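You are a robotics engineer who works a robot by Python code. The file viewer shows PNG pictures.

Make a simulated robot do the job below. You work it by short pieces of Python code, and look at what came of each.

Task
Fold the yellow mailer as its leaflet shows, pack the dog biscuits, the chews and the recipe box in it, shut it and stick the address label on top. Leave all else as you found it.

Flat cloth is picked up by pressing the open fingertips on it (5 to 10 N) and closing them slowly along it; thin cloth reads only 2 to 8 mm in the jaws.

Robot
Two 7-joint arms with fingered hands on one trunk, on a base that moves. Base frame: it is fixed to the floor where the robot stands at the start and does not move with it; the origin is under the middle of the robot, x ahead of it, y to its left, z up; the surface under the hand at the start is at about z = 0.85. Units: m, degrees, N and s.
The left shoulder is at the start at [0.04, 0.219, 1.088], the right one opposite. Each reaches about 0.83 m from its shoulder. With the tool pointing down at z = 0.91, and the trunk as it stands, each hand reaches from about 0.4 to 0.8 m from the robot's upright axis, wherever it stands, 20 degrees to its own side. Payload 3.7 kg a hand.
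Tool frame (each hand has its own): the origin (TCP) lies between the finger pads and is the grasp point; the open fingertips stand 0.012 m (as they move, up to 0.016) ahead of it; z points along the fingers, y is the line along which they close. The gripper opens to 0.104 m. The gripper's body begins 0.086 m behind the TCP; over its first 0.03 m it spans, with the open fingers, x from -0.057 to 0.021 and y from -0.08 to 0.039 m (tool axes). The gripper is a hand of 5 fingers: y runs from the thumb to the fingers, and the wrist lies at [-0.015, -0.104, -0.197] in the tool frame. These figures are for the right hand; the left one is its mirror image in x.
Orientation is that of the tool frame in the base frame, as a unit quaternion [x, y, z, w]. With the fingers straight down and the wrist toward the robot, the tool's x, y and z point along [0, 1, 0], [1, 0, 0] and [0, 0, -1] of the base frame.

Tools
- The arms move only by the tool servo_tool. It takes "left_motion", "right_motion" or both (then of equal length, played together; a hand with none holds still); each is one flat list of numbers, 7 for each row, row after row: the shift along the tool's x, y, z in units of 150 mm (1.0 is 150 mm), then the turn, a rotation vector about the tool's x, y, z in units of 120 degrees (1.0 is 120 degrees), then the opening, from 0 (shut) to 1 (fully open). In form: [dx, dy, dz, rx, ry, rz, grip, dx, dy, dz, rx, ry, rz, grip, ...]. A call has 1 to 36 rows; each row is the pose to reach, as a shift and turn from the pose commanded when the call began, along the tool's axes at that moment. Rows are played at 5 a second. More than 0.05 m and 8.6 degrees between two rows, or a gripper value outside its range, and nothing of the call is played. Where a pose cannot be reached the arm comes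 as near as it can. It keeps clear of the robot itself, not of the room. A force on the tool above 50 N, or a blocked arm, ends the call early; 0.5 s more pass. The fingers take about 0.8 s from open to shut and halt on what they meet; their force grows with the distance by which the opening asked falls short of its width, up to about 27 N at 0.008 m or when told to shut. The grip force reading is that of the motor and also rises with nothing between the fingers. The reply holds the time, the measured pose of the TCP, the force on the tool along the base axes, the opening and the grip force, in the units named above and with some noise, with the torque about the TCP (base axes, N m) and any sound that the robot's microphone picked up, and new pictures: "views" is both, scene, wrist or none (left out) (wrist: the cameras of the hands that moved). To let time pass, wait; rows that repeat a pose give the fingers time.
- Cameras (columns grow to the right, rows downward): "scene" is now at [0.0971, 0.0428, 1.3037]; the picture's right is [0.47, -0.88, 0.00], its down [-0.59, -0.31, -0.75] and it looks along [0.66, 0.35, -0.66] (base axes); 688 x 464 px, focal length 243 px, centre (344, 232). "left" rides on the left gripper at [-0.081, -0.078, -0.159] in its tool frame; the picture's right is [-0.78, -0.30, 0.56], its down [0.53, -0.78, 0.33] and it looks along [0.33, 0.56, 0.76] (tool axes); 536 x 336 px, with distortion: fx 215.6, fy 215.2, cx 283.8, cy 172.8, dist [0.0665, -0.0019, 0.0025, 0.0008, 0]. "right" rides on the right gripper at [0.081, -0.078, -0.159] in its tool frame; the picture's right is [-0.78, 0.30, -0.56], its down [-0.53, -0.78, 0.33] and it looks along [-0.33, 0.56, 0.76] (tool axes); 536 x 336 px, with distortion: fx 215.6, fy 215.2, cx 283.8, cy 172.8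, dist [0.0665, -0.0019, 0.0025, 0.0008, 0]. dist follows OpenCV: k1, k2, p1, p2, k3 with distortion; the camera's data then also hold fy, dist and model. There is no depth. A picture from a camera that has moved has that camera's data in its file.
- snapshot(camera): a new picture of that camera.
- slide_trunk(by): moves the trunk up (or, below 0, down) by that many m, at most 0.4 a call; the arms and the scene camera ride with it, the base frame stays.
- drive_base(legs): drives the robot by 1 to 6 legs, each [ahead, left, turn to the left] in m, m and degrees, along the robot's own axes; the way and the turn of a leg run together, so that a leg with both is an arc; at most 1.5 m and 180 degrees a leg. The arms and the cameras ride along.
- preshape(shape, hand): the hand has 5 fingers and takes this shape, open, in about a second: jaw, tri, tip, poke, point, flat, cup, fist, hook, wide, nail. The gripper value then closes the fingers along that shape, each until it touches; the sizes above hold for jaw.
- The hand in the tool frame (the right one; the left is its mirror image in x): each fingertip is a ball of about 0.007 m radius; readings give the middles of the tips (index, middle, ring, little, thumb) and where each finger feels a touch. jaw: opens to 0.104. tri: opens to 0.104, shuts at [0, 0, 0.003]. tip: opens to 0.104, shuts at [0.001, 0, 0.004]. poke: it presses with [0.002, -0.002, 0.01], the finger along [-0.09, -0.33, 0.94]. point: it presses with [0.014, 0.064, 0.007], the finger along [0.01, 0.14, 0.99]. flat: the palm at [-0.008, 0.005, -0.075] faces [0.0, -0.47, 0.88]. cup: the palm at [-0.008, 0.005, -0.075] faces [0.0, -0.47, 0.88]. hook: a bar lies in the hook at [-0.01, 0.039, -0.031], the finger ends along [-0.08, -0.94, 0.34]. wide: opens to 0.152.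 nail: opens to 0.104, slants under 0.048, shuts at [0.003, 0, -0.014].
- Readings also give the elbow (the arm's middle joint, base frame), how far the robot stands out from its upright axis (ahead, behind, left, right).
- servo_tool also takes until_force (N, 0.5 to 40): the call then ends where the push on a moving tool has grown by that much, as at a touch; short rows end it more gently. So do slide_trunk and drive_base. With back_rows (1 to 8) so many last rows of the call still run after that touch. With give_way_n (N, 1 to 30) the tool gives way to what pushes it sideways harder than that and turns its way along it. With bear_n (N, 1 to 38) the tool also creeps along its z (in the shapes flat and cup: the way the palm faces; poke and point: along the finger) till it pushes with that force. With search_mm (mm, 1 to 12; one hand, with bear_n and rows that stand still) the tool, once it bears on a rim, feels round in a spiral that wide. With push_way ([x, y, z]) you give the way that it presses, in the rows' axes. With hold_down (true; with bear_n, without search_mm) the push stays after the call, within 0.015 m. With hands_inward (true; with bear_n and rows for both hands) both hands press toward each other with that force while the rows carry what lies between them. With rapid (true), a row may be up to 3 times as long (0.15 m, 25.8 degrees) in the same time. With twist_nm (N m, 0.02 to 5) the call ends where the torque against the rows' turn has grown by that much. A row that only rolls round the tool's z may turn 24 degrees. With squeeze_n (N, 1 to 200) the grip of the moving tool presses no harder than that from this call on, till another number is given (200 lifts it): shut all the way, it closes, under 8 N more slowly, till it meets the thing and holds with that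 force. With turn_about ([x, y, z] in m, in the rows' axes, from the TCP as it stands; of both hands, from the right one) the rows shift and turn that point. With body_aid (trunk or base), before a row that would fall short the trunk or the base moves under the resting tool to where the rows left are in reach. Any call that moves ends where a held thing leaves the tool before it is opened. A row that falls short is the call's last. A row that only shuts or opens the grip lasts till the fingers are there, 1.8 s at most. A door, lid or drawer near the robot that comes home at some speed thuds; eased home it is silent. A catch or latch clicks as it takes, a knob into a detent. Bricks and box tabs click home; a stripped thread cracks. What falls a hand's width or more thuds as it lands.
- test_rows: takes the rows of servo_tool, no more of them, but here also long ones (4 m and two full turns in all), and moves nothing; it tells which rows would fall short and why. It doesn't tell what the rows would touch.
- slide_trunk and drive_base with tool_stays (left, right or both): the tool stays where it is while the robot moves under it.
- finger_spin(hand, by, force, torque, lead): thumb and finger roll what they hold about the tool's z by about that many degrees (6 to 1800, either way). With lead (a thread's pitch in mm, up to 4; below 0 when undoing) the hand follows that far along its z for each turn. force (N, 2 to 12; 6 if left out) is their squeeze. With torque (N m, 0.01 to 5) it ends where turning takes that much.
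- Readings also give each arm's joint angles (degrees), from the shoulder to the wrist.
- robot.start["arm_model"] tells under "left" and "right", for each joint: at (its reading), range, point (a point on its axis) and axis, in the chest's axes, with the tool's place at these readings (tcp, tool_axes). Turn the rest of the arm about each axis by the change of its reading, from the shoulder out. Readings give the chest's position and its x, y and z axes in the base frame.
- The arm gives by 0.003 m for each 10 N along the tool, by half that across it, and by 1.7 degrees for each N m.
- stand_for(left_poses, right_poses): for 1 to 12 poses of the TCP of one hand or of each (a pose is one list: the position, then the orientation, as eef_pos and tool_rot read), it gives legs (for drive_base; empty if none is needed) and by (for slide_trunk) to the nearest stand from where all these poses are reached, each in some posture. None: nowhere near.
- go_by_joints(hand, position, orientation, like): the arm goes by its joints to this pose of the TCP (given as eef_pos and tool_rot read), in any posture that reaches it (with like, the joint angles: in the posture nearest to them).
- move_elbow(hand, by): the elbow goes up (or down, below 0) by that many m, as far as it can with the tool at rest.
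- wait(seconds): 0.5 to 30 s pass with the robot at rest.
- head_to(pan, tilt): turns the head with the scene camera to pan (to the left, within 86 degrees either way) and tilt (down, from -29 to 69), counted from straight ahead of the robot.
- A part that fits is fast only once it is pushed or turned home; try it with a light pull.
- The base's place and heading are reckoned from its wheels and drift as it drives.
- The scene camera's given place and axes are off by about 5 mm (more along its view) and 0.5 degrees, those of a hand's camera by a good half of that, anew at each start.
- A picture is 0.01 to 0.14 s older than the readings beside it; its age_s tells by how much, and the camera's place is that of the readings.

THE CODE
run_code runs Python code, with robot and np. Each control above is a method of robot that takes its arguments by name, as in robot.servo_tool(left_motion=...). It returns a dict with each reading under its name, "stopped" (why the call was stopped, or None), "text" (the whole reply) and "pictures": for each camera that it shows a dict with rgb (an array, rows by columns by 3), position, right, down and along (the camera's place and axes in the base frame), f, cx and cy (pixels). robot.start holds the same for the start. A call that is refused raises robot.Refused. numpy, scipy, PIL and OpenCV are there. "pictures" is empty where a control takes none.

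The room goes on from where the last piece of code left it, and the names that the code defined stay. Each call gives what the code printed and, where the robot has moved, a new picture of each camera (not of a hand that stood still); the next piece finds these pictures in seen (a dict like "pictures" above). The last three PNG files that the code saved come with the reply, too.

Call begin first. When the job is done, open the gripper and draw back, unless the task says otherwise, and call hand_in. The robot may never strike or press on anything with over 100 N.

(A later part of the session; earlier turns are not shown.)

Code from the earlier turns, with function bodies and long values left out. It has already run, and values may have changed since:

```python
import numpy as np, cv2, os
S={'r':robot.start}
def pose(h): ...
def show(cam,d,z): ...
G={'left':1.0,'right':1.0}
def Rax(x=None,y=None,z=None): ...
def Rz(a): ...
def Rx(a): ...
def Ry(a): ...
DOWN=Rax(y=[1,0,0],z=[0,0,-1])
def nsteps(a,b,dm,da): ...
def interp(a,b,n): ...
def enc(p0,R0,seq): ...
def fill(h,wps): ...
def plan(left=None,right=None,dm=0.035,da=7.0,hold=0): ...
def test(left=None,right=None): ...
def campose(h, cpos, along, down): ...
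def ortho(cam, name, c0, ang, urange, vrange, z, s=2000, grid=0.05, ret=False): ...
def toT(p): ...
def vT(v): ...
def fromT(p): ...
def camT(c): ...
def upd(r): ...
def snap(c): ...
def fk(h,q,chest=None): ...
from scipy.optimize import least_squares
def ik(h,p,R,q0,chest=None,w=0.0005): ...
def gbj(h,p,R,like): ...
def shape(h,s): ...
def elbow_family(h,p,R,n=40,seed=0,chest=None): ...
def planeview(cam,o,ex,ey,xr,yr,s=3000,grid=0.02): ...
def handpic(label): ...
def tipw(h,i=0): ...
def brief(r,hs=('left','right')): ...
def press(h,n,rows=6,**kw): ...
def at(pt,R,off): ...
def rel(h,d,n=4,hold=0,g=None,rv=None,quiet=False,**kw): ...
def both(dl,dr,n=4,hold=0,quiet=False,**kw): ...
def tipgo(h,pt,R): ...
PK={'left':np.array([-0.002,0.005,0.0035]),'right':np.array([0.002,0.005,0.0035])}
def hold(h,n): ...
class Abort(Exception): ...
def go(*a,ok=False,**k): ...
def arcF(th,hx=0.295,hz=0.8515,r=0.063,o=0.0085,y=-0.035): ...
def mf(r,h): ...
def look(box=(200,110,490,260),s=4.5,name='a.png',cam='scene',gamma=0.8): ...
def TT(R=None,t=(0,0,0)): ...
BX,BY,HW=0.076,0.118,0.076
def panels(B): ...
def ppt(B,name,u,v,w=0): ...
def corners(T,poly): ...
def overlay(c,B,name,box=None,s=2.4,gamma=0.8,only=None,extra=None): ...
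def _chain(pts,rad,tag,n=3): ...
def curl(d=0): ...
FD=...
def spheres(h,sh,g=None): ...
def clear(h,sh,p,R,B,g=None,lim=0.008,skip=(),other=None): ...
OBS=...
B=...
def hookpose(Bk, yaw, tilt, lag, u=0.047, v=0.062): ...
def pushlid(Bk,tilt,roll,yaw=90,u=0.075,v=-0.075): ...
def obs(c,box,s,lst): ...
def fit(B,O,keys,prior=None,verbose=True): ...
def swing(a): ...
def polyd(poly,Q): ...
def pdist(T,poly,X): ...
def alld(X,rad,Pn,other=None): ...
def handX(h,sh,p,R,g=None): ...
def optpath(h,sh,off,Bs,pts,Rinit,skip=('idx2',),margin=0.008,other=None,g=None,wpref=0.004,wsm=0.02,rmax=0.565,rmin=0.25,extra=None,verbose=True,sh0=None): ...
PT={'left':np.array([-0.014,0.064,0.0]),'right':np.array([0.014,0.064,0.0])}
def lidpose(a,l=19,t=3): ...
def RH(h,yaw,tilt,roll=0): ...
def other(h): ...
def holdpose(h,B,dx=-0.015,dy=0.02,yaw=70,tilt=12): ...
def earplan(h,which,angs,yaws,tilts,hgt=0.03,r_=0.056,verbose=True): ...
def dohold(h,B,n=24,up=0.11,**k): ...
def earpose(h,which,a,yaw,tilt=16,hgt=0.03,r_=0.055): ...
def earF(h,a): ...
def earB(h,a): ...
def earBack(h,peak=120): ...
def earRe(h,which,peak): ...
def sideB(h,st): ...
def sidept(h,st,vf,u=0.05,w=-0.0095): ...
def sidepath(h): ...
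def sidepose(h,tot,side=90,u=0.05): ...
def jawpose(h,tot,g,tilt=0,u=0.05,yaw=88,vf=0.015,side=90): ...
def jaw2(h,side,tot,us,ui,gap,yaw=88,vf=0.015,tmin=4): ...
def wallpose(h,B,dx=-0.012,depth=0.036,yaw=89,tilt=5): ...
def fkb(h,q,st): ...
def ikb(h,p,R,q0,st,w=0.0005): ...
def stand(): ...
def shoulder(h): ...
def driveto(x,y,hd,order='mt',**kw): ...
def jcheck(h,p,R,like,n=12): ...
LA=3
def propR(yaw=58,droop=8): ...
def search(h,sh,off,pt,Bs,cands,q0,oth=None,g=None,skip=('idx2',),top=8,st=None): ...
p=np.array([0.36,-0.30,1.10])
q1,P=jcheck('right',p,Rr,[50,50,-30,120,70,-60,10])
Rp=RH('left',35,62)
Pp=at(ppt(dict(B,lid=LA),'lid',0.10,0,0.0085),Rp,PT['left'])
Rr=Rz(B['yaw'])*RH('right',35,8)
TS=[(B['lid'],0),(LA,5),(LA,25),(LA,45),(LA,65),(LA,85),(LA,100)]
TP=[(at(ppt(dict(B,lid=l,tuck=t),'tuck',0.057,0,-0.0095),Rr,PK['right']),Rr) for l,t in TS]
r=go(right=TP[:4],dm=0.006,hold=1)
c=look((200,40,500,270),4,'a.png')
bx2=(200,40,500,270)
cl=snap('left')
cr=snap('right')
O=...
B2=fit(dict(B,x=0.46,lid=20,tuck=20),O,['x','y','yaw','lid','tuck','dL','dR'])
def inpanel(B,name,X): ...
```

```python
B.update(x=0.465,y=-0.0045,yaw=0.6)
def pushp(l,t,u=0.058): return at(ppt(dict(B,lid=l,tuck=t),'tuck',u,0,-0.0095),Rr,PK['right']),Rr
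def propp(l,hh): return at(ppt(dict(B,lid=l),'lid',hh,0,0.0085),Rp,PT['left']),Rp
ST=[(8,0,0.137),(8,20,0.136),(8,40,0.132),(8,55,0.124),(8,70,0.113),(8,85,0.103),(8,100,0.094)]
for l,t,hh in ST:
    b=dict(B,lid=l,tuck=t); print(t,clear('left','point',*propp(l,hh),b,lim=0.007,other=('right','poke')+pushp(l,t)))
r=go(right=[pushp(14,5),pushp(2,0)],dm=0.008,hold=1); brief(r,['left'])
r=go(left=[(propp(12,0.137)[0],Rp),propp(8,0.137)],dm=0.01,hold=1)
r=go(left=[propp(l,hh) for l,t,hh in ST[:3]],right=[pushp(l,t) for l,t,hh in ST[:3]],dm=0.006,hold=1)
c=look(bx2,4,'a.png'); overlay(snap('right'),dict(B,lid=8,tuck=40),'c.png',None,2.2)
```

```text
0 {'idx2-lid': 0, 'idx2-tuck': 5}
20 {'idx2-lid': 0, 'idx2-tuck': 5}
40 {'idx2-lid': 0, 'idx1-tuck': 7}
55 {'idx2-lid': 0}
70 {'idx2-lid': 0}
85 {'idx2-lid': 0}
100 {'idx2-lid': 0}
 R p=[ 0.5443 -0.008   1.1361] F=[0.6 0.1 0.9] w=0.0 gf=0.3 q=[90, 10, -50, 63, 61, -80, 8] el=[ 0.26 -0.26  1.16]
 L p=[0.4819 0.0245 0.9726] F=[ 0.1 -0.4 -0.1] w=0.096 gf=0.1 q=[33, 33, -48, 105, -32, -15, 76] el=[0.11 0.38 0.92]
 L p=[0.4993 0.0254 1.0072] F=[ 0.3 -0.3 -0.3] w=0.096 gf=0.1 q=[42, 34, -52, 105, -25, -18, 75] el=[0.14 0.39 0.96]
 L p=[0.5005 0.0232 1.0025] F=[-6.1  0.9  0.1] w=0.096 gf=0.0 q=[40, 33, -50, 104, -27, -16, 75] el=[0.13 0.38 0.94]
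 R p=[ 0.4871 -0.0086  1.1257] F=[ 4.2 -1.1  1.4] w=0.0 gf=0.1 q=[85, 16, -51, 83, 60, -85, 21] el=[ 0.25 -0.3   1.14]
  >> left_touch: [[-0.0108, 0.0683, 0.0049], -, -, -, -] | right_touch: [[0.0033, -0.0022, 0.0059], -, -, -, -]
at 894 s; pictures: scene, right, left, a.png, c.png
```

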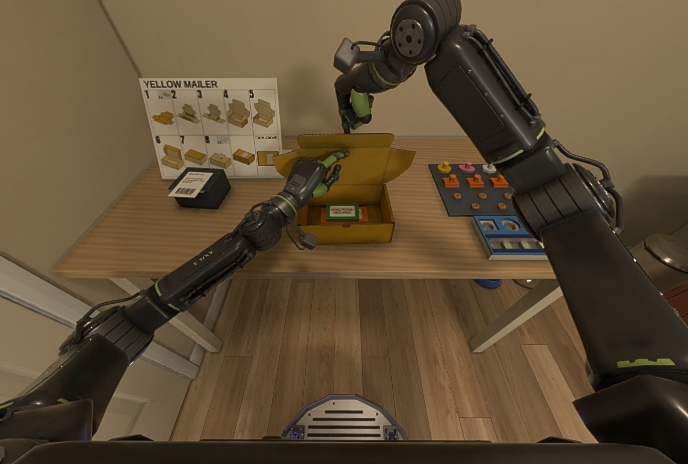

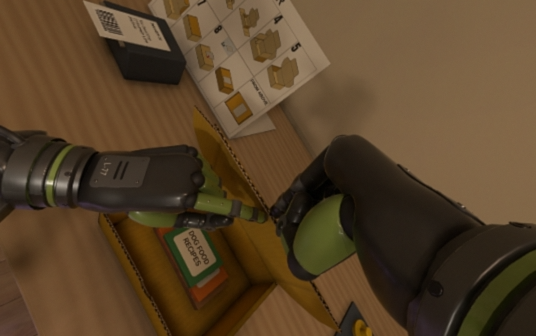

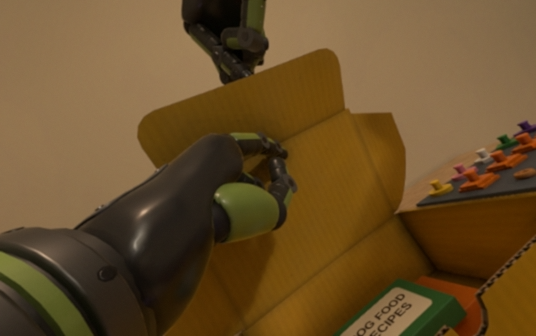

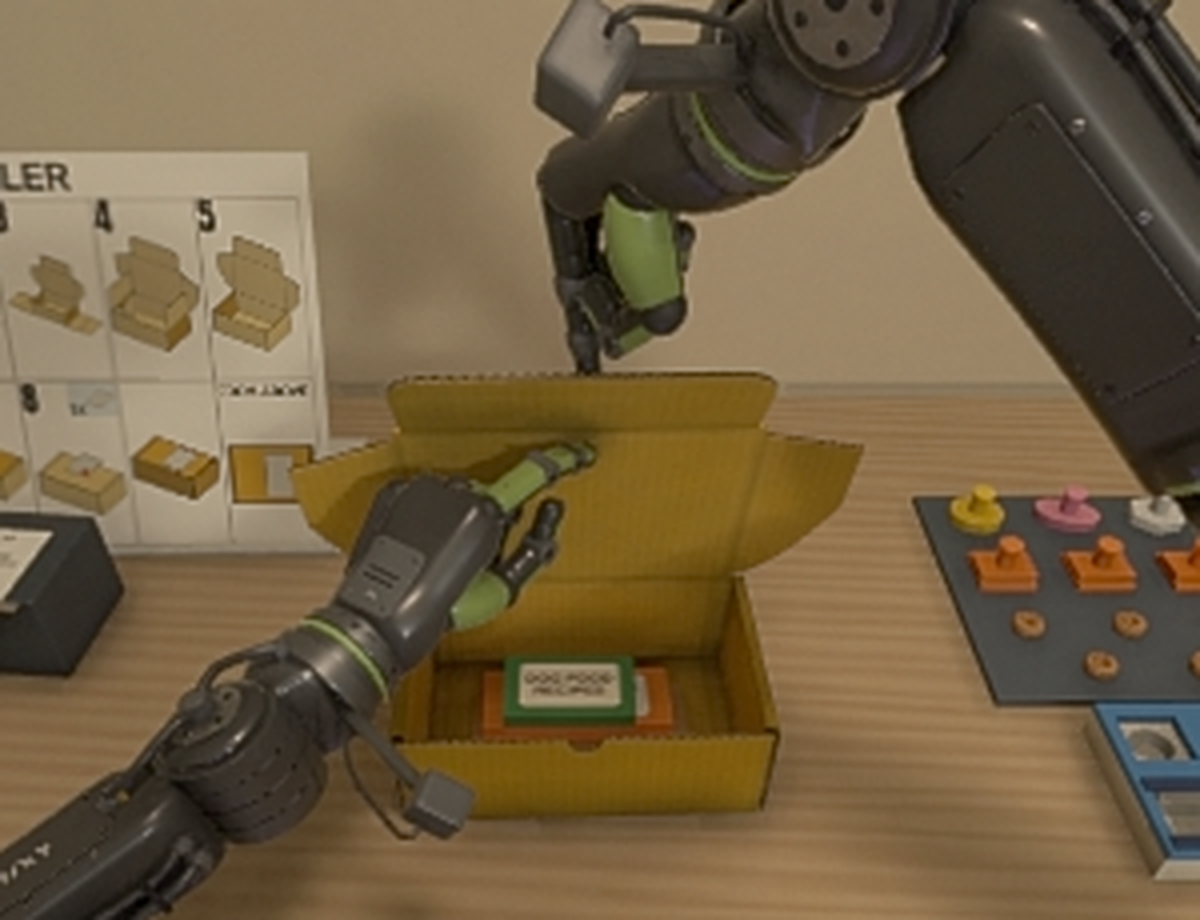

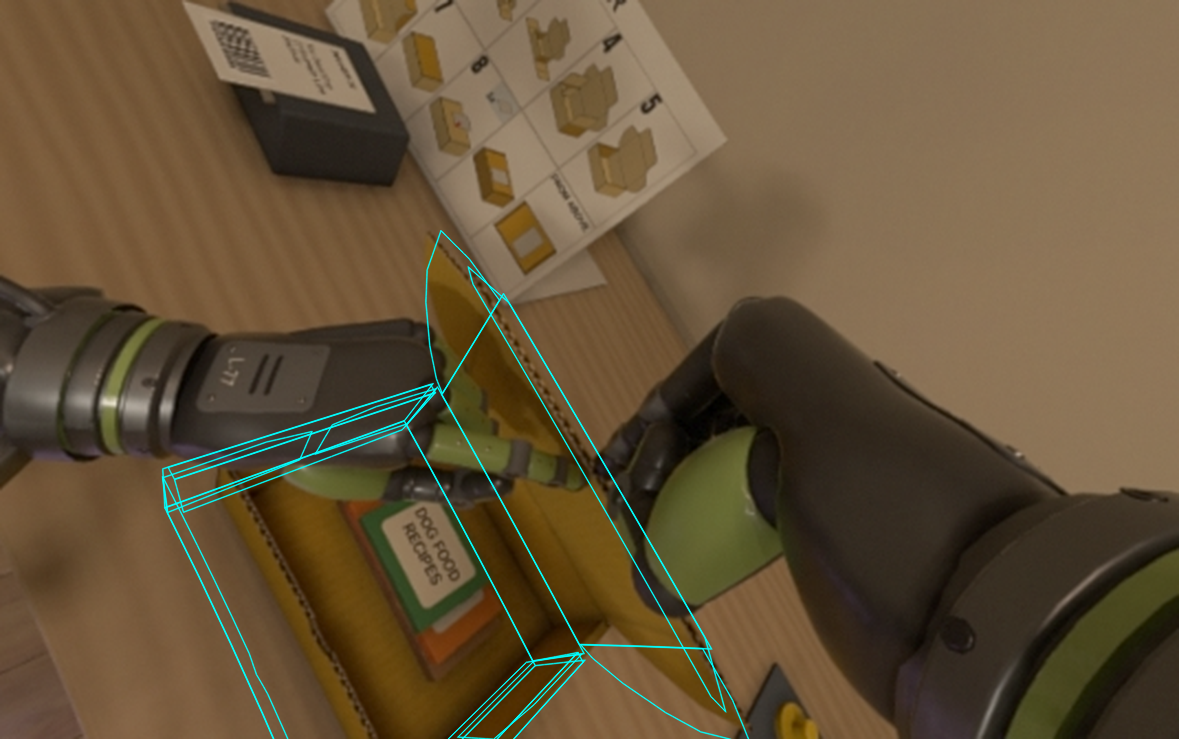

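```python
cl=snap('left'); cr=snap('right')
O=obs(c,bx2,4,[('front',HW-.011,0,(586,751)),('sR',HW,-BX,(778,733)),('sL',HW,BX,(396,738)),('lid',.148,.107,(394,432)),('lid',.148,-.107,(768,429)),('sR',HW,BX,(745,577)),('tuck',.070,0,(584,375)),('dR',.068,.113,(863,447))])
O+=obs(cl,None,1,[('lid',.148,-.107,(349,109)),('dR',.068,.113,(392,113)),('lid',0,-.107,(396,213))])
B2=fit(dict(B,x=0.487,lid=17,tuck=28),O,['x','y','yaw','lid','tuck','dR'])
print(inpanel(B2,'lid',tipw('left')),inpanel(B2,'tuck',tipw('right')))
B.update(x=B2['x']-0.001,y=B2['y'],yaw=B2['yaw'])
def solve_state(B):
    f=lambda x:[(inpanel_(dict(B,lid=x[0],tuck=x[1]),'lid',tipw('left'))[2]-0.008)*1000,(inpanel_(dict(B,lid=x[0],tuck=x[1]),'tuck',tipw('right'))[2]+0.008)*1000]
    return least_squares(f,[15,40]).x
def inpanel_(B,name,X): return (np.linalg.inv(panels(B)[name][0])@np.r_[X,1])[:3]
l0,t0=solve_state(B); print(l0,t0,inpanel(dict(B,lid=l0,tuck=t0),'tuck',tipw('right')),inpanel(dict(B,lid=l0,tuck=t0),'lid',tipw('left')))
```

```text
{'x': 0.4937, 'y': -0.0053, 'yaw': 0.9, 'lid': 19.4, 'tuck': 20.6, 'dR': -11.9}
 res mm [0.7 1.2 3.  0.9 1.3 2.1 1.  2.9 0.8 4.  2.5]
[0.1397 0.0004 0.0126] [ 0.0657 -0.0004 -0.0052]
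20.95507512991183 17.597889985170077 [ 0.0639 -0.0004 -0.008 ] [0.1397 0.0004 0.008 ]
at 894 s; pictures: none, as the robot has not moved
```

```python
r=go(right=[pushp(12,5),pushp(-2,0),(pushp(-2,0)[0]+[0.012,0,0.05],Rr)],dm=0.008,hold=1)
p,R=pose('left'); r=go(left=[(p+[-0.04,0.03,0],R),(p+[-0.10,0.14,0.0],RH('left',45,55))],dm=0.015)
p,R=pose('right'); r=go(right=[(p+[-0.10,-0.08,0.0],R),([0.40,-0.22,1.12],RH('right',40,35))],dm=0.02,hold=1)
c=look(bx2,4,'a.png'); cr=snap('right'); overlay(cr,dict(B,lid=0,tuck=0),'c.png',None,2.2); cl=snap('left'); overlay(cl,dict(B,lid=0,tuck=0),'b.png',None,2.2)
```

```text
R p=[ 0.5982 -0.0081  1.1848] F=[-0.4 -0.5 -0.9] w=0.0 gf=0.0 q=[104, -4, -47, 23, 64, -74, -12] el=[ 0.25 -0.18  1.23]
 L p=[0.4024 0.1648 1.0025] F=[ 0.1 -0.1  0.2] w=0.096 gf=0.0 q=[25, 67, -37, 119, -18, 4, 85] el=[0.02 0.51 1.03]
 R p=[ 0.4003 -0.2214  1.1201] F=[-0.7 -0.7  0.2] w=0.0 gf=0.1 q=[47, 67, -22, 118, 88, -48, 0] el=[ 0.05 -0.51  1.07]
at 907 s; pictures: scene, right, left, a.png, c.png, b.png
```

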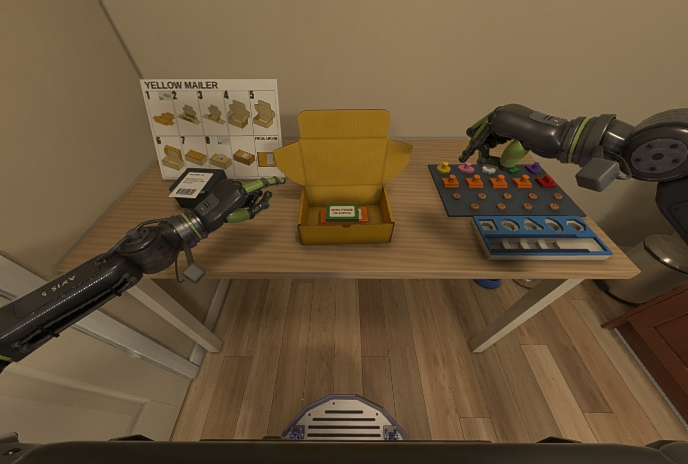

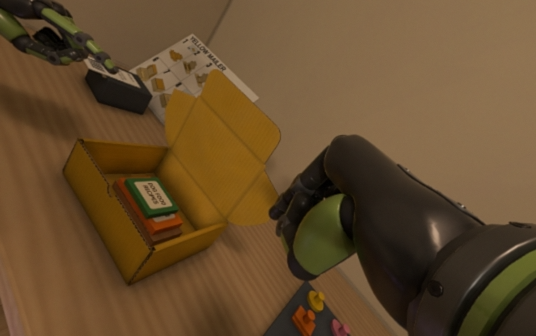

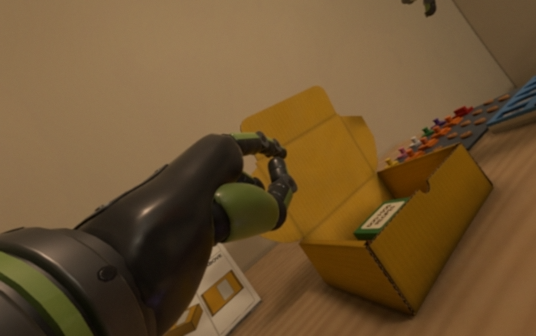

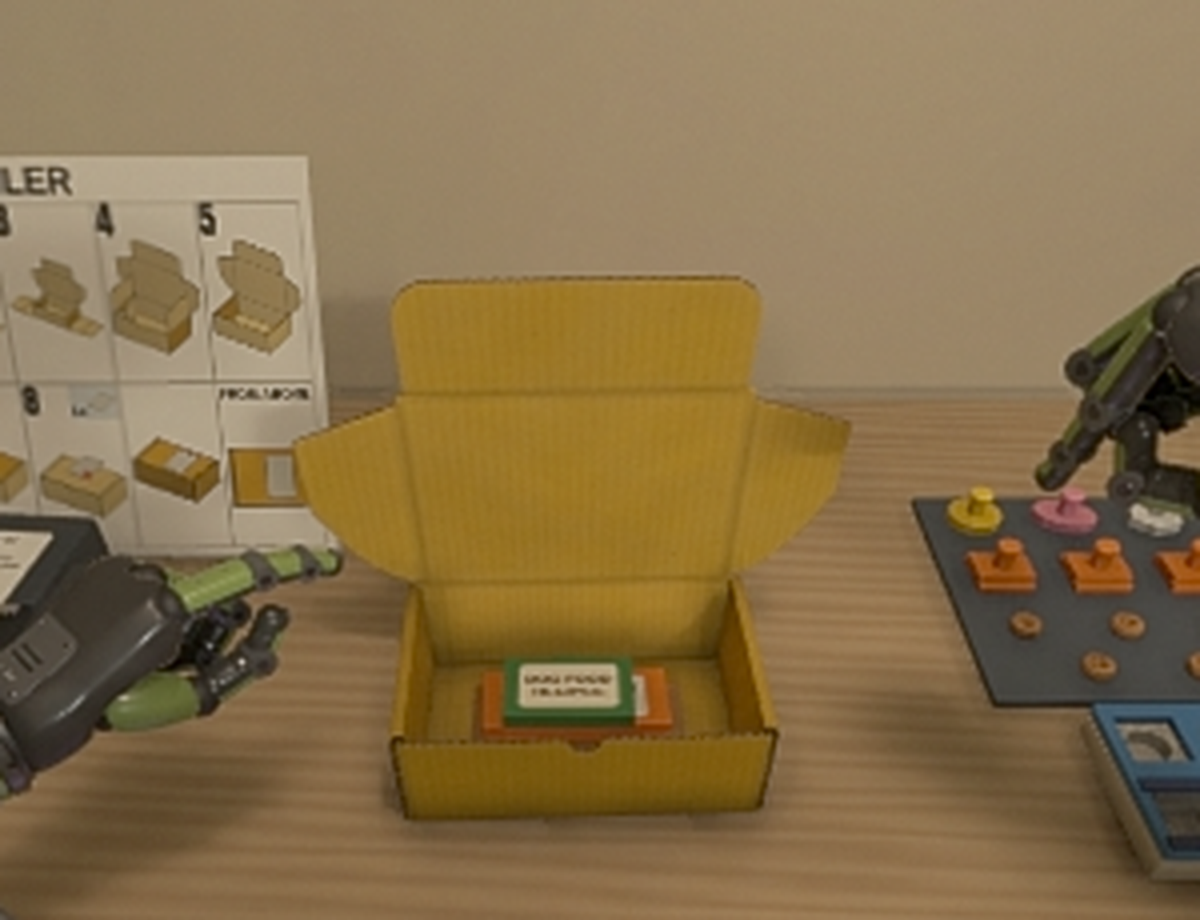

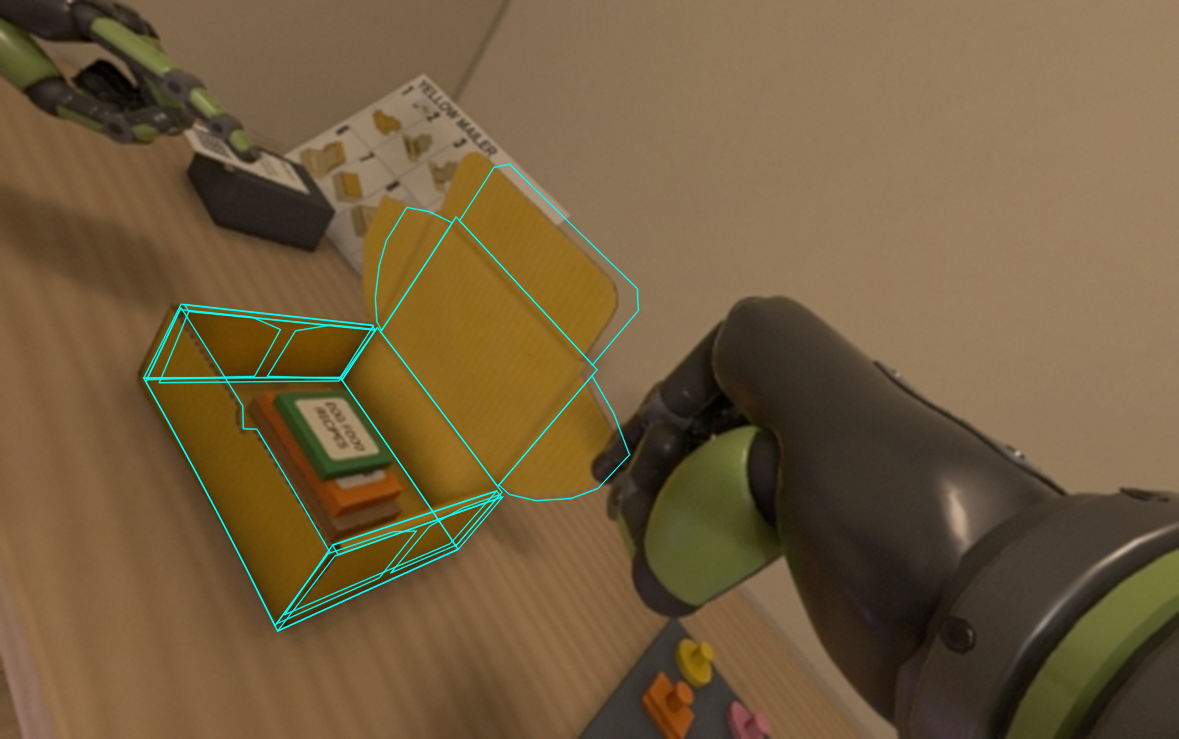

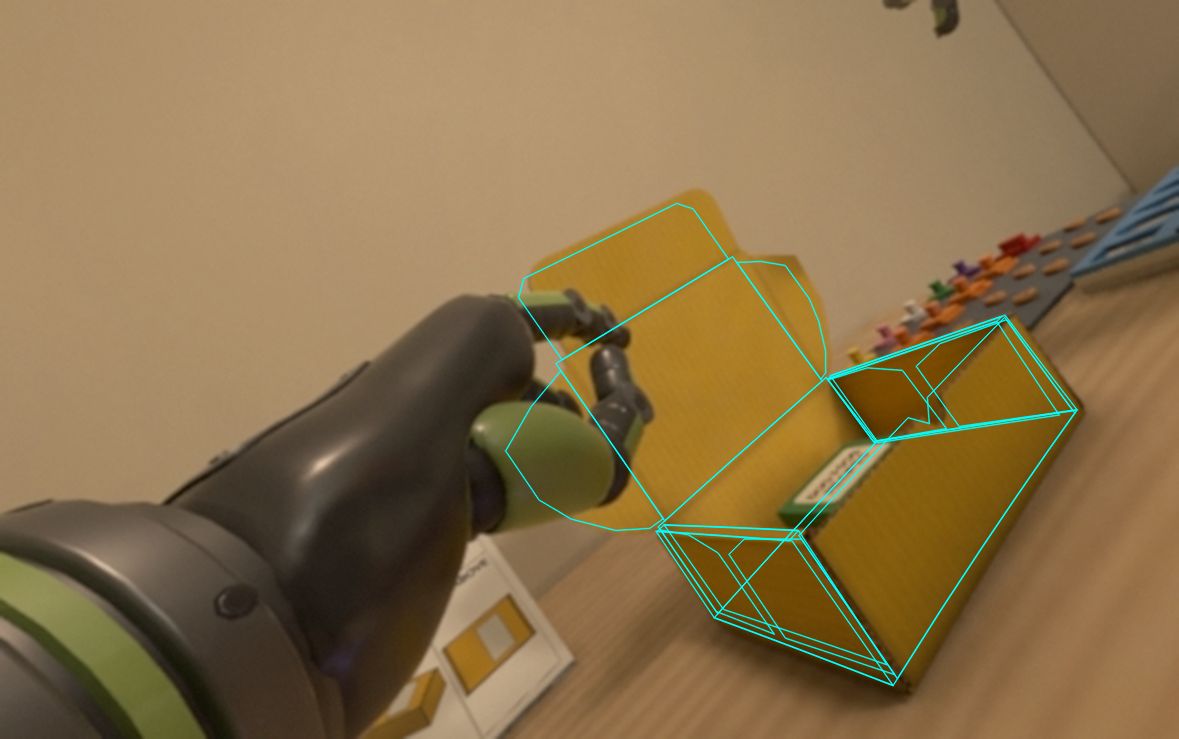

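```python
O=obs(c,bx2,4,[('front',HW-.011,0,(586,752)),('sR',HW,-BX,(777,733)),('sL',HW,BX,(393,738)),('lid',.148,.107,(395,395)),('lid',.148,-.107,(758,391)),('sR',HW,BX,(742,578)),('tuck',.070,0,(577,279)),('dR',.068,.113,(851,422)),('dL',.068,-.113,(294,440))])
O+=obs(cl,None,2.2,[('lid',.148,-.107,(741,251)),('dR',.068,.113,(796,255)),('sL',HW,BX,(805,537)),('sR',HW,-BX,(1015,315))])
O+=obs(cr,None,2.2,[('lid',.148,-.107,(584,360)),('lid',.148,.107,(443,211)),('sR',HW,-BX,(333,557)),('sL',HW,BX,(173,306)),('dL',.068,-.113,(384,197))])
B2=fit(dict(B,lid=3,tuck=3),O,['x','y','yaw','lid','tuck','dR','dL']); B.update({k:B2[k] for k in ('x','y','yaw','lid','tuck','dR','dL')})
def goods(B):
    d=B['x']-0.432
    OBS['goods']=((0.406+d,-0.073,0.853),(0.464+d,0.073,0.871)); OBS['goods2']=((0.408+d,-0.064,0.871),(0.463+d,0.064,0.889)); OBS['goods3']=((0.408+d,-0.04,0.889),(0.463+d,0.05,0.907))
goods(B); print(FD['flat'])
r=driveto(-0.035,0.0,0,'m')
shape('right','flat'); r=upd(robot.wait(seconds=0.6)); print(r['right_fingertips'])
shape('left','jaw')
```

```text
{'x': 0.4908, 'y': -0.0044, 'yaw': 1.9, 'lid': 5.3, 'tuck': 5.0, 'dR': -8.1, 'dL': -1.8}
 res mm [1.3 2.1 4.6 0.8 0.7 2.8 0.9 5.6 4.4 1.8 4.4 3.5 5.  6.6 2.7 0.9 1.9 3.1]
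([[(13, 72, -53), (13, 89, -34), (13, 96, -23)], [(-9, 70, -48), (-10, 88, -26), (-10, 98, -12)], [(-30, 65, -52), (-32, 83, -31), (-33, 93, -19)], [(-50, 45, -60), (-53, 58, -42), (-55, 68, -29)]], [(28, 8, -70), (37, 38, -56), (41, 56, -48)])
 L p=[0.4643 0.163  1.0007] F=[ 0.4 -1.   0. ] w=0.096 gf=0.2 q=[25, 67, -37, 118, -18, 4, 85] el=[0.08 0.5  1.03]
 R p=[ 0.462  -0.2215  1.1196] F=[ 0.3  0.1 -0.4] w=0.0 gf=0.0 q=[47, 67, -22, 118, 88, -48, 0] el=[ 0.11 -0.51  1.07]
stand [-0.032 -0.005 -0.2    1.15 ]
right flat 0.0 [[0.0114, 0.0938, -0.0214], [-0.0114, 0.1, -0.0125], [-0.0322, 0.0887, -0.016], [-0.0558, 0.0661, -0.0281], [0.0424, 0.0551, -0.046]]
[[0.0122, 0.0963, -0.023], [-0.0107, 0.1064, -0.0189], [-0.0333, 0.0976, -0.0243], [-0.0537, 0.0743, -0.0339], [0.0408, 0.0556, -0.0469]]
left jaw 0.0964 [[-0.0058, 0.055, 0.004], [0.0121, 0.0551, 0.0056], [0.0281, 0.0493, 0.0016], [0.0428, 0.05, -0.0159], [-0.0018, -0.0522, 0.0044]]
at 911 s; pictures: scene, right, left
```

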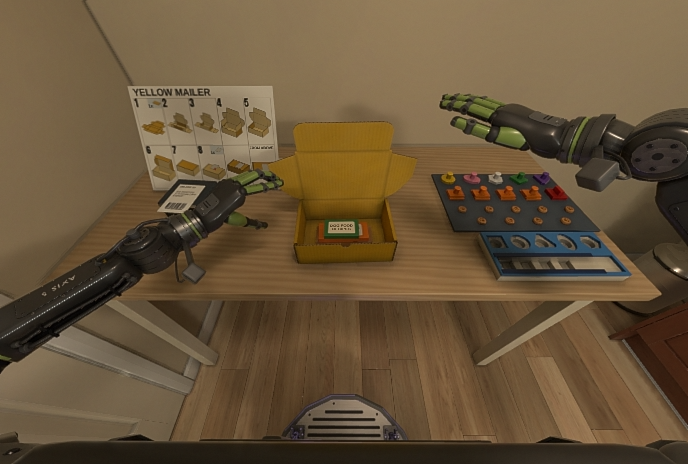

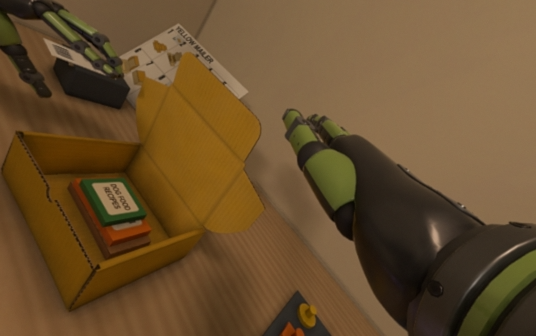

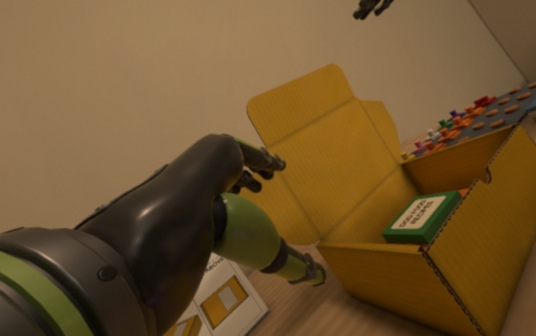

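```python
G['right']=1.0
def pinchwall(h,B,dx=-0.012,yaw=84,n=10,depth=0.034,roll=0,pre=None):
    p,R=wallpose(h,B,dx=dx,depth=depth,yaw=yaw); R=Ry(-roll)*R
    for z in (0,0.03,0.07):
        d=clear(h,'jaw',p+[0,0,z],R,B,0.36,lim=0.004); assert not d,d
    go(**{h:(pre or [])+[(p+[0,0,0.07],R,0.36),(p,R,0.36)]},dm=0.02,da=6,quiet=True)
    r=rel(h,[0,0,0],n=3,g=0.0,hold=1,squeeze_n=200)
    return hold(h,n) if n else r
r=pinchwall('left',B,pre=[([0.43,0.17,1.01],RH('left',70,25),0.6)])
FC=np.array([-0.015,0.0653,-0.0375])
def chordpose(B,delta,phi,yaw=12):
    H=ppt(B,'lid',0,0,0); L=0.2188-delta; d=Rz(B['yaw']).apply([-np.sin(np.radians(phi)),0,np.cos(np.radians(phi))])
    tilt=38+0.75*phi; R=Rz(B['yaw'])*Ry(-(tilt-28))*Rz(yaw)*Ry(-28)*DOWN
    return at(H+L*d,R,FC),R
CP=[(0,8,5),(0.012,11,20),(0.025,20,50),(0.037,25,67),(0.049,28.5,80),(0.060,31,91),(0.070,32,100)]
q=S['r']['right_joint angles']
for d,phi,t in CP:
    p,R=chordpose(B,d,phi); q,e,ea,el=ik('right',p,R,q); print(t,p.round(3),q.round(),e,el.round(2),clear('right','flat',p,R,dict(B,tuck=t),lim=0.012,other=('left','jaw')+pose('left')+(0.1,)))
```

```text
L p=[0.4749 0.1105 0.8957] F=[-1.1  0.6  0.5] w=0.0065 gf=26.8 q=[86, 44, -95, 88, -61, 51, 129] el=[0.25 0.42 1.13]
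  >> left_mean force: [-0.16, -0.15, 0.08] | left_touch: [[-0.0069, 0.004, 0.0028], [0.0107, 0.0045, 0.0026], [0.0273, 0.0046, -0.0011], [0.0425, 0.0075, -0.0135], [-0.0004, -0.0045, 0.002]] | right_mean force: [0.05, -0.18, 0.16]
 L p=[0.474  0.11   0.8938] F=[-5.  -0.3  9.9] w=0.0065 gf=27.0 q=[85, 44, -95, 87, -61, 50, 128] el=[0.25 0.42 1.13]
  >> left_mean force: [-2.96, -0.14, 8.31] | left_still pressing with: 10 | left_touch: [[-0.002, 0.0037, 0.003], [0.0107, 0.0042, 0.0033], [0.0272, 0.0052, -0.0014], [0.0434, 0.0059, -0.0133], [-0.0011, -0.0048, 0.0022]] | right_mean force: [0.08, 0.02, -0.04]
5 [0.514 0.003 1.072] [ 50.  12. -48. 118.  -6. -79.  41.] 0.0 [ 0.25 -0.28  0.96] {'idx1-tuck': 2, 'idx2-tuck': 5, 'mid0-tuck': 5, 'mid1-tuck': -1, 'rng0-tuck': 8, 'rng1-tuck': -1, 'rng2-tuck': 10, 'lit1-tuck': 0, 'lit2-tuck': -7}
20 [0.508 0.002 1.058] [ 46.  13. -50. 120. -11. -76.  42.] 0.0 [ 0.24 -0.28  0.94] {'idx0-tuck': 1, 'idx1-tuck': -6, 'idx2-tuck': 8, 'mid0-tuck': -6, 'mid1-tuck': -5, 'rng0-tuck': -4, 'rng1-tuck': -7, 'lit1-tuck': -5, 'lit2-tuck': -8}
50 [0.49  0.002 1.035] [ 39.  16. -54. 123. -24. -70.  47.] 0.0 [ 0.21 -0.3   0.92] {'idx0-tuck': 1, 'idx1-tuck': -4, 'idx2-tuck': 7, 'mid0-tuck': -6, 'mid1-tuck': -4, 'mid2-tuck': 11, 'rng0-tuck': -4, 'rng1-tuck': -5, 'rng2-tuck': 10, 'lit0-tuck': 11, 'lit1-tuck': -5, 'lit2-tuck': -8}
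67 [0.485 0.002 1.017] [ 35.  18. -56. 122. -32. -65.  52.] 0.0 [ 0.19 -0.3   0.9 ] {'idx0-tuck': 3, 'idx1-tuck': -2, 'idx2-tuck': 5, 'mid0-tuck': -4, 'mid1-tuck': -4, 'mid2-tuck': 6, 'rng0-tuck': -2, 'rng1-tuck': -5, 'rng2-tuck': 6, 'lit0-tuck': 12, 'lit1-tuck': -4, 'lit2-tuck': -8}
80 [0.484 0.002 1.001] [ 32.  19. -57. 120. -39. -60.  56.] 0.0 [ 0.18 -0.31  0.9 ] {'idx0-tuck': 4, 'idx1-tuck': -1, 'idx2-tuck': 3, 'mid0-tuck': -3, 'mid1-tuck': -5, 'mid2-tuck': 2, 'rng0-tuck': -1, 'rng1-tuck': -5, 'rng2-tuck': 2, 'lit1-tuck': -4, 'lit2-tuck': -7}
91 [0.486 0.002 0.988] [ 30.  19. -58. 118. -44. -57.  60.] 0.0 [ 0.17 -0.31  0.89] {'idx0-tuck': 5, 'idx1-tuck': -1, 'idx2-tuck': 1, 'mid0-tuck': -2, 'mid1-tuck': -5, 'mid2-tuck': -2, 'rng0-tuck': 0, 'rng1-tuck': -4, 'rng2-tuck': -1, 'lit1-tuck': -4, 'lit2-tuck': -5}
100 [0.49  0.002 0.978] [ 29.  19. -58. 116. -47. -55.  62.] 0.0 [ 0.16 -0.31  0.89] {'idx0-tuck': 5, 'idx1-tuck': 0, 'idx2-tuck': -2, 'mid0-tuck': -2, 'mid1-tuck': -4, 'mid2-tuck': -6, 'rng0-tuck': 0, 'rng1-tuck': -3, 'rng2-tuck': -3, 'lit0-tuck': 12, 'lit1-tuck': -5, 'lit2-tuck': -5}
at 920 s; pictures: scene, left
```

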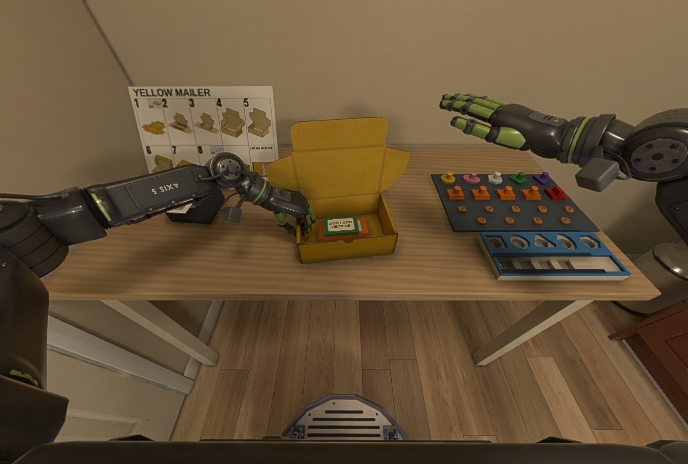

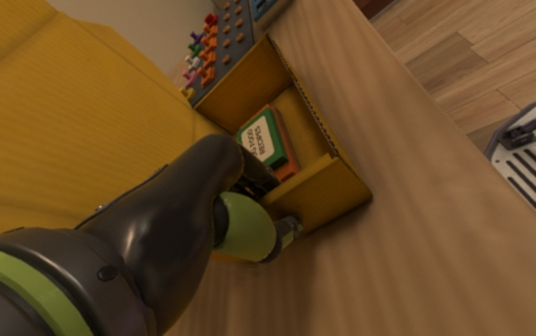

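```python
c=look(bx2,4,'a.png'); cr=snap('right'); overlay(cr,None,'c.png',None,2.2)
```

```text
at 920 s; pictures: a.png, c.png
```

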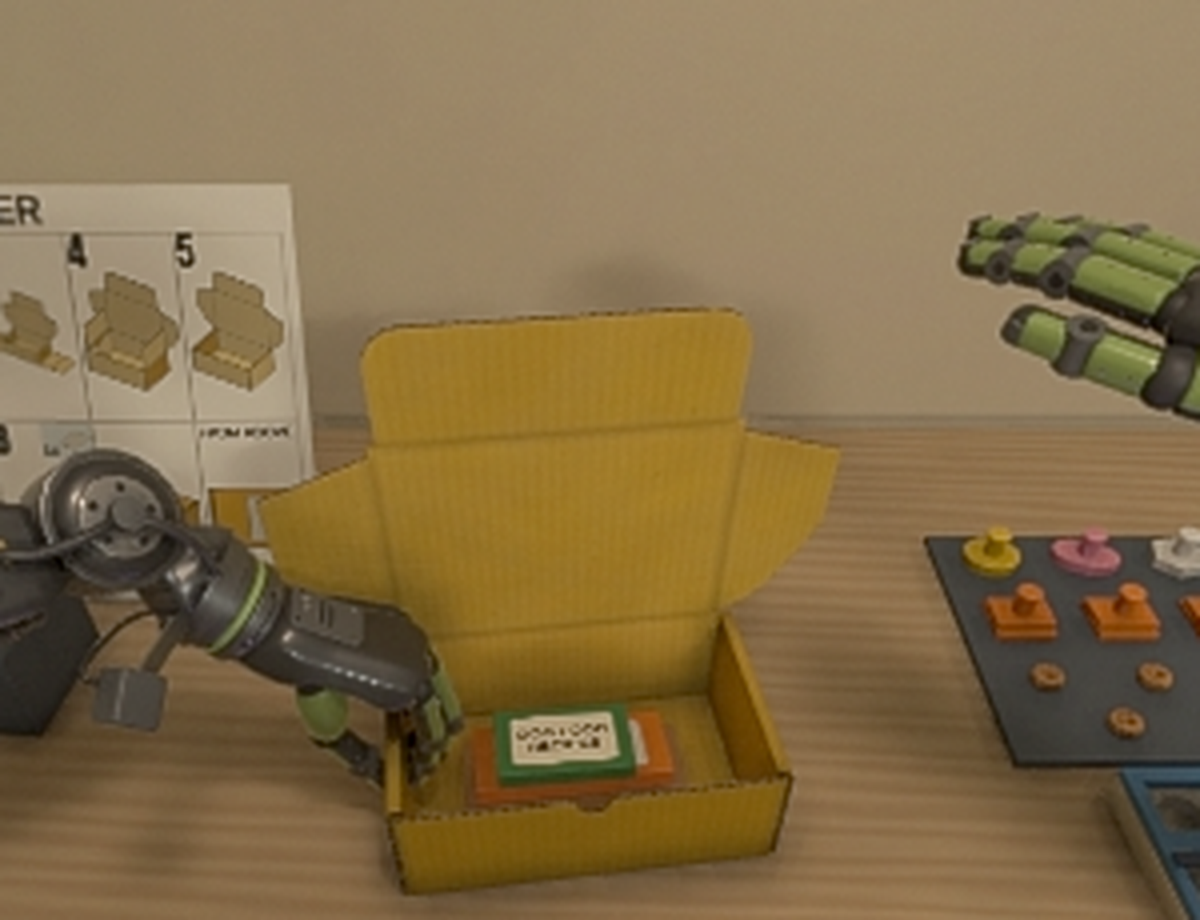

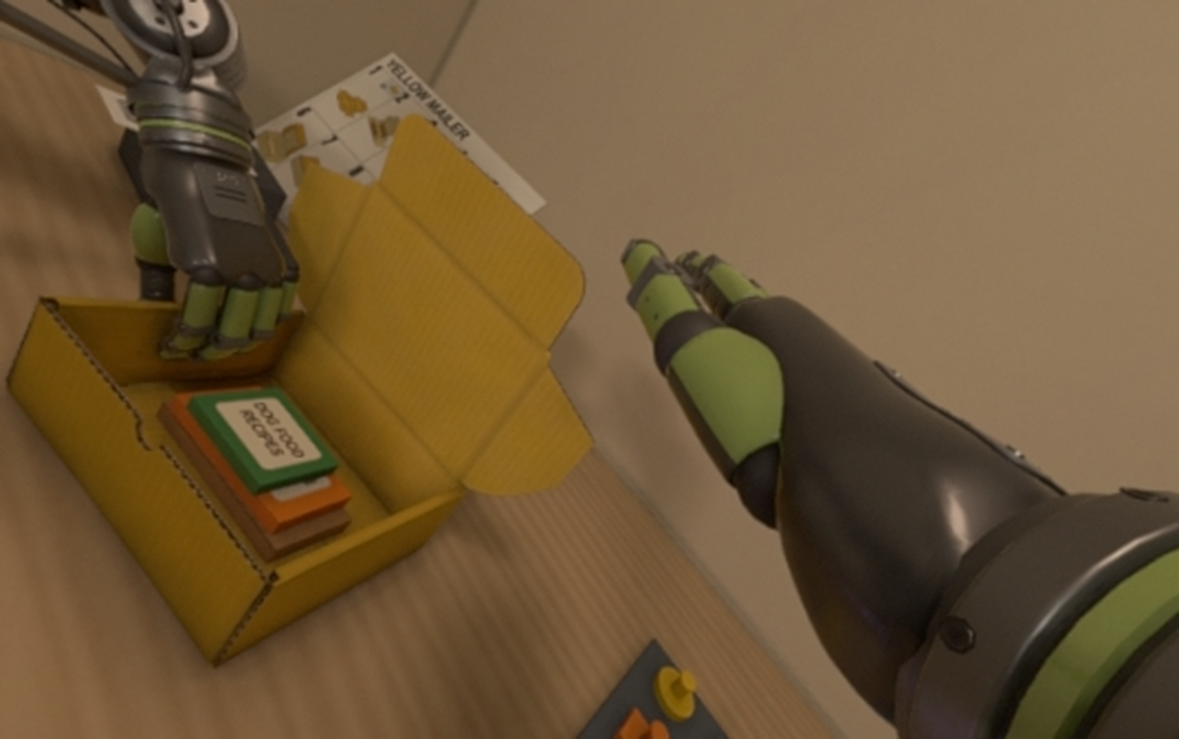

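```python
O=obs(c,bx2,4,[('front',HW-.011,0,(593,811)),('sR',HW,-BX,(791,773)),('sL',HW,BX,(389,817)),('lid',.148,.107,(366,449)),('lid',.148,-.107,(749,421)),('sR',HW,BX,(733,617)),('tuck',.070,0,(556,316)),('dR',.068,.113,(839,449)),('dL',.068,-.113,(259,502))])
O+=obs(cr,None,2.2,[('lid',.148,-.107,(551,355)),('lid',.148,.107,(371,182)),('sR',HW,-BX,(272,580)),('sL',HW,BX,(42,298)),('dL',.068,-.113,(307,159)),('dR',.068,.113,(593,442))])
B2=fit(B,O,['x','y','yaw','lid','tuck','dR','dL']); B.update({k:B2[k] for k in ('x','y','yaw','lid','tuck','dR','dL')}); goods(B)
def chordpose(B,delta,phi,yaw=4):
    H=ppt(B,'lid',0,0,0); L=0.2188-delta; d=Rz(B['yaw']).apply([-np.sin(np.radians(phi)),0,np.cos(np.radians(phi))])
    tilt=37+0.7*phi; R=Rz(B['yaw'])*Ry(-(tilt-28))*Rx(-7)*Rz(yaw)*Ry(-28)*DOWN
    return at(H+L*d,R,FC),R
for d,phi,t in CP[::2]:
    p,R=chordpose(B,d,phi); print(t,clear('right','flat',p,R,dict(B,tuck=t),lim=0.006,other=('left','jaw')+pose('left')+(0.1,)))
p,R=chordpose(B,-0.02,8)
r=go(right=[(p+[-0.03,-0.20,0.04],R),(p+[0,0,0.02],R),(p,R)],dm=0.02,hold=1)
c=look(bx2,4,'a.png'); cr=snap('right'); overlay(cr,B,'c.png',None,2.2); overlay(snap('left'),None,'b.png',None,2.2)
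```

```text
{'x': 0.5046, 'y': -0.0024, 'yaw': 7.8, 'lid': 6.3, 'tuck': -0.2, 'dR': -14.5, 'dL': -2.5}
 res mm [0.3 2.1 2.  1.2 2.2 3.8 1.4 2.4 4.6 2.6 2.6 2.9 1.8 5.7 3.4]
5 {'idx0-tuck': 5, 'idx1-tuck': 0, 'mid0-tuck': 1, 'mid1-tuck': -2, 'rng1-tuck': 1, 'lit1-tuck': 2, 'lit2-tuck': -8}
50 {'idx0-tuck': -5, 'idx1-tuck': -1, 'mid0-tuck': -7, 'mid1-tuck': -1, 'rng0-tuck': -3, 'rng1-tuck': -3, 'lit1-tuck': -6, 'lit2-tuck': -8}
80 {'idx0-tuck': -2, 'idx1-tuck': -2, 'idx2-tuck': 3, 'mid0-tuck': -5, 'mid1-tuck': -3, 'mid2-tuck': 2, 'rng0-tuck': 0, 'rng1-tuck': -3, 'rng2-tuck': 3, 'lit1-tuck': -5, 'lit2-tuck': -8}
100 {'idx0-tuck': -1, 'idx1-tuck': -2, 'idx2-tuck': -5, 'mid0-tuck': -3, 'mid1-tuck': -6, 'mid2-tuck': -8, 'rng0-tuck': 1, 'rng1-tuck': -2, 'rng2-tuck': -4, 'lit1-tuck': -6, 'lit2-tuck': -8}
 R p=[0.5275 0.0064 1.091 ] F=[ 0.1 -0.  -0.8] w=0.0962 gf=0.0 q=[63, 14, -57, 114, -1, -86, 48] el=[ 0.29 -0.28  1.02]
  >> left_still pressing with: 10 | left_touch: [[-0.0049, 0.0057, 0.0036], [0.0106, 0.004, 0.0026], [0.029, 0.0052, 0.0002], [0.0436, 0.0058, -0.0128], [0.0004, -0.005, 0.0021]]
  off right [ 0.0029  0.0017 -0.0009] 0.3
at 924 s; pictures: scene, right, a.png, c.png, b.png
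```

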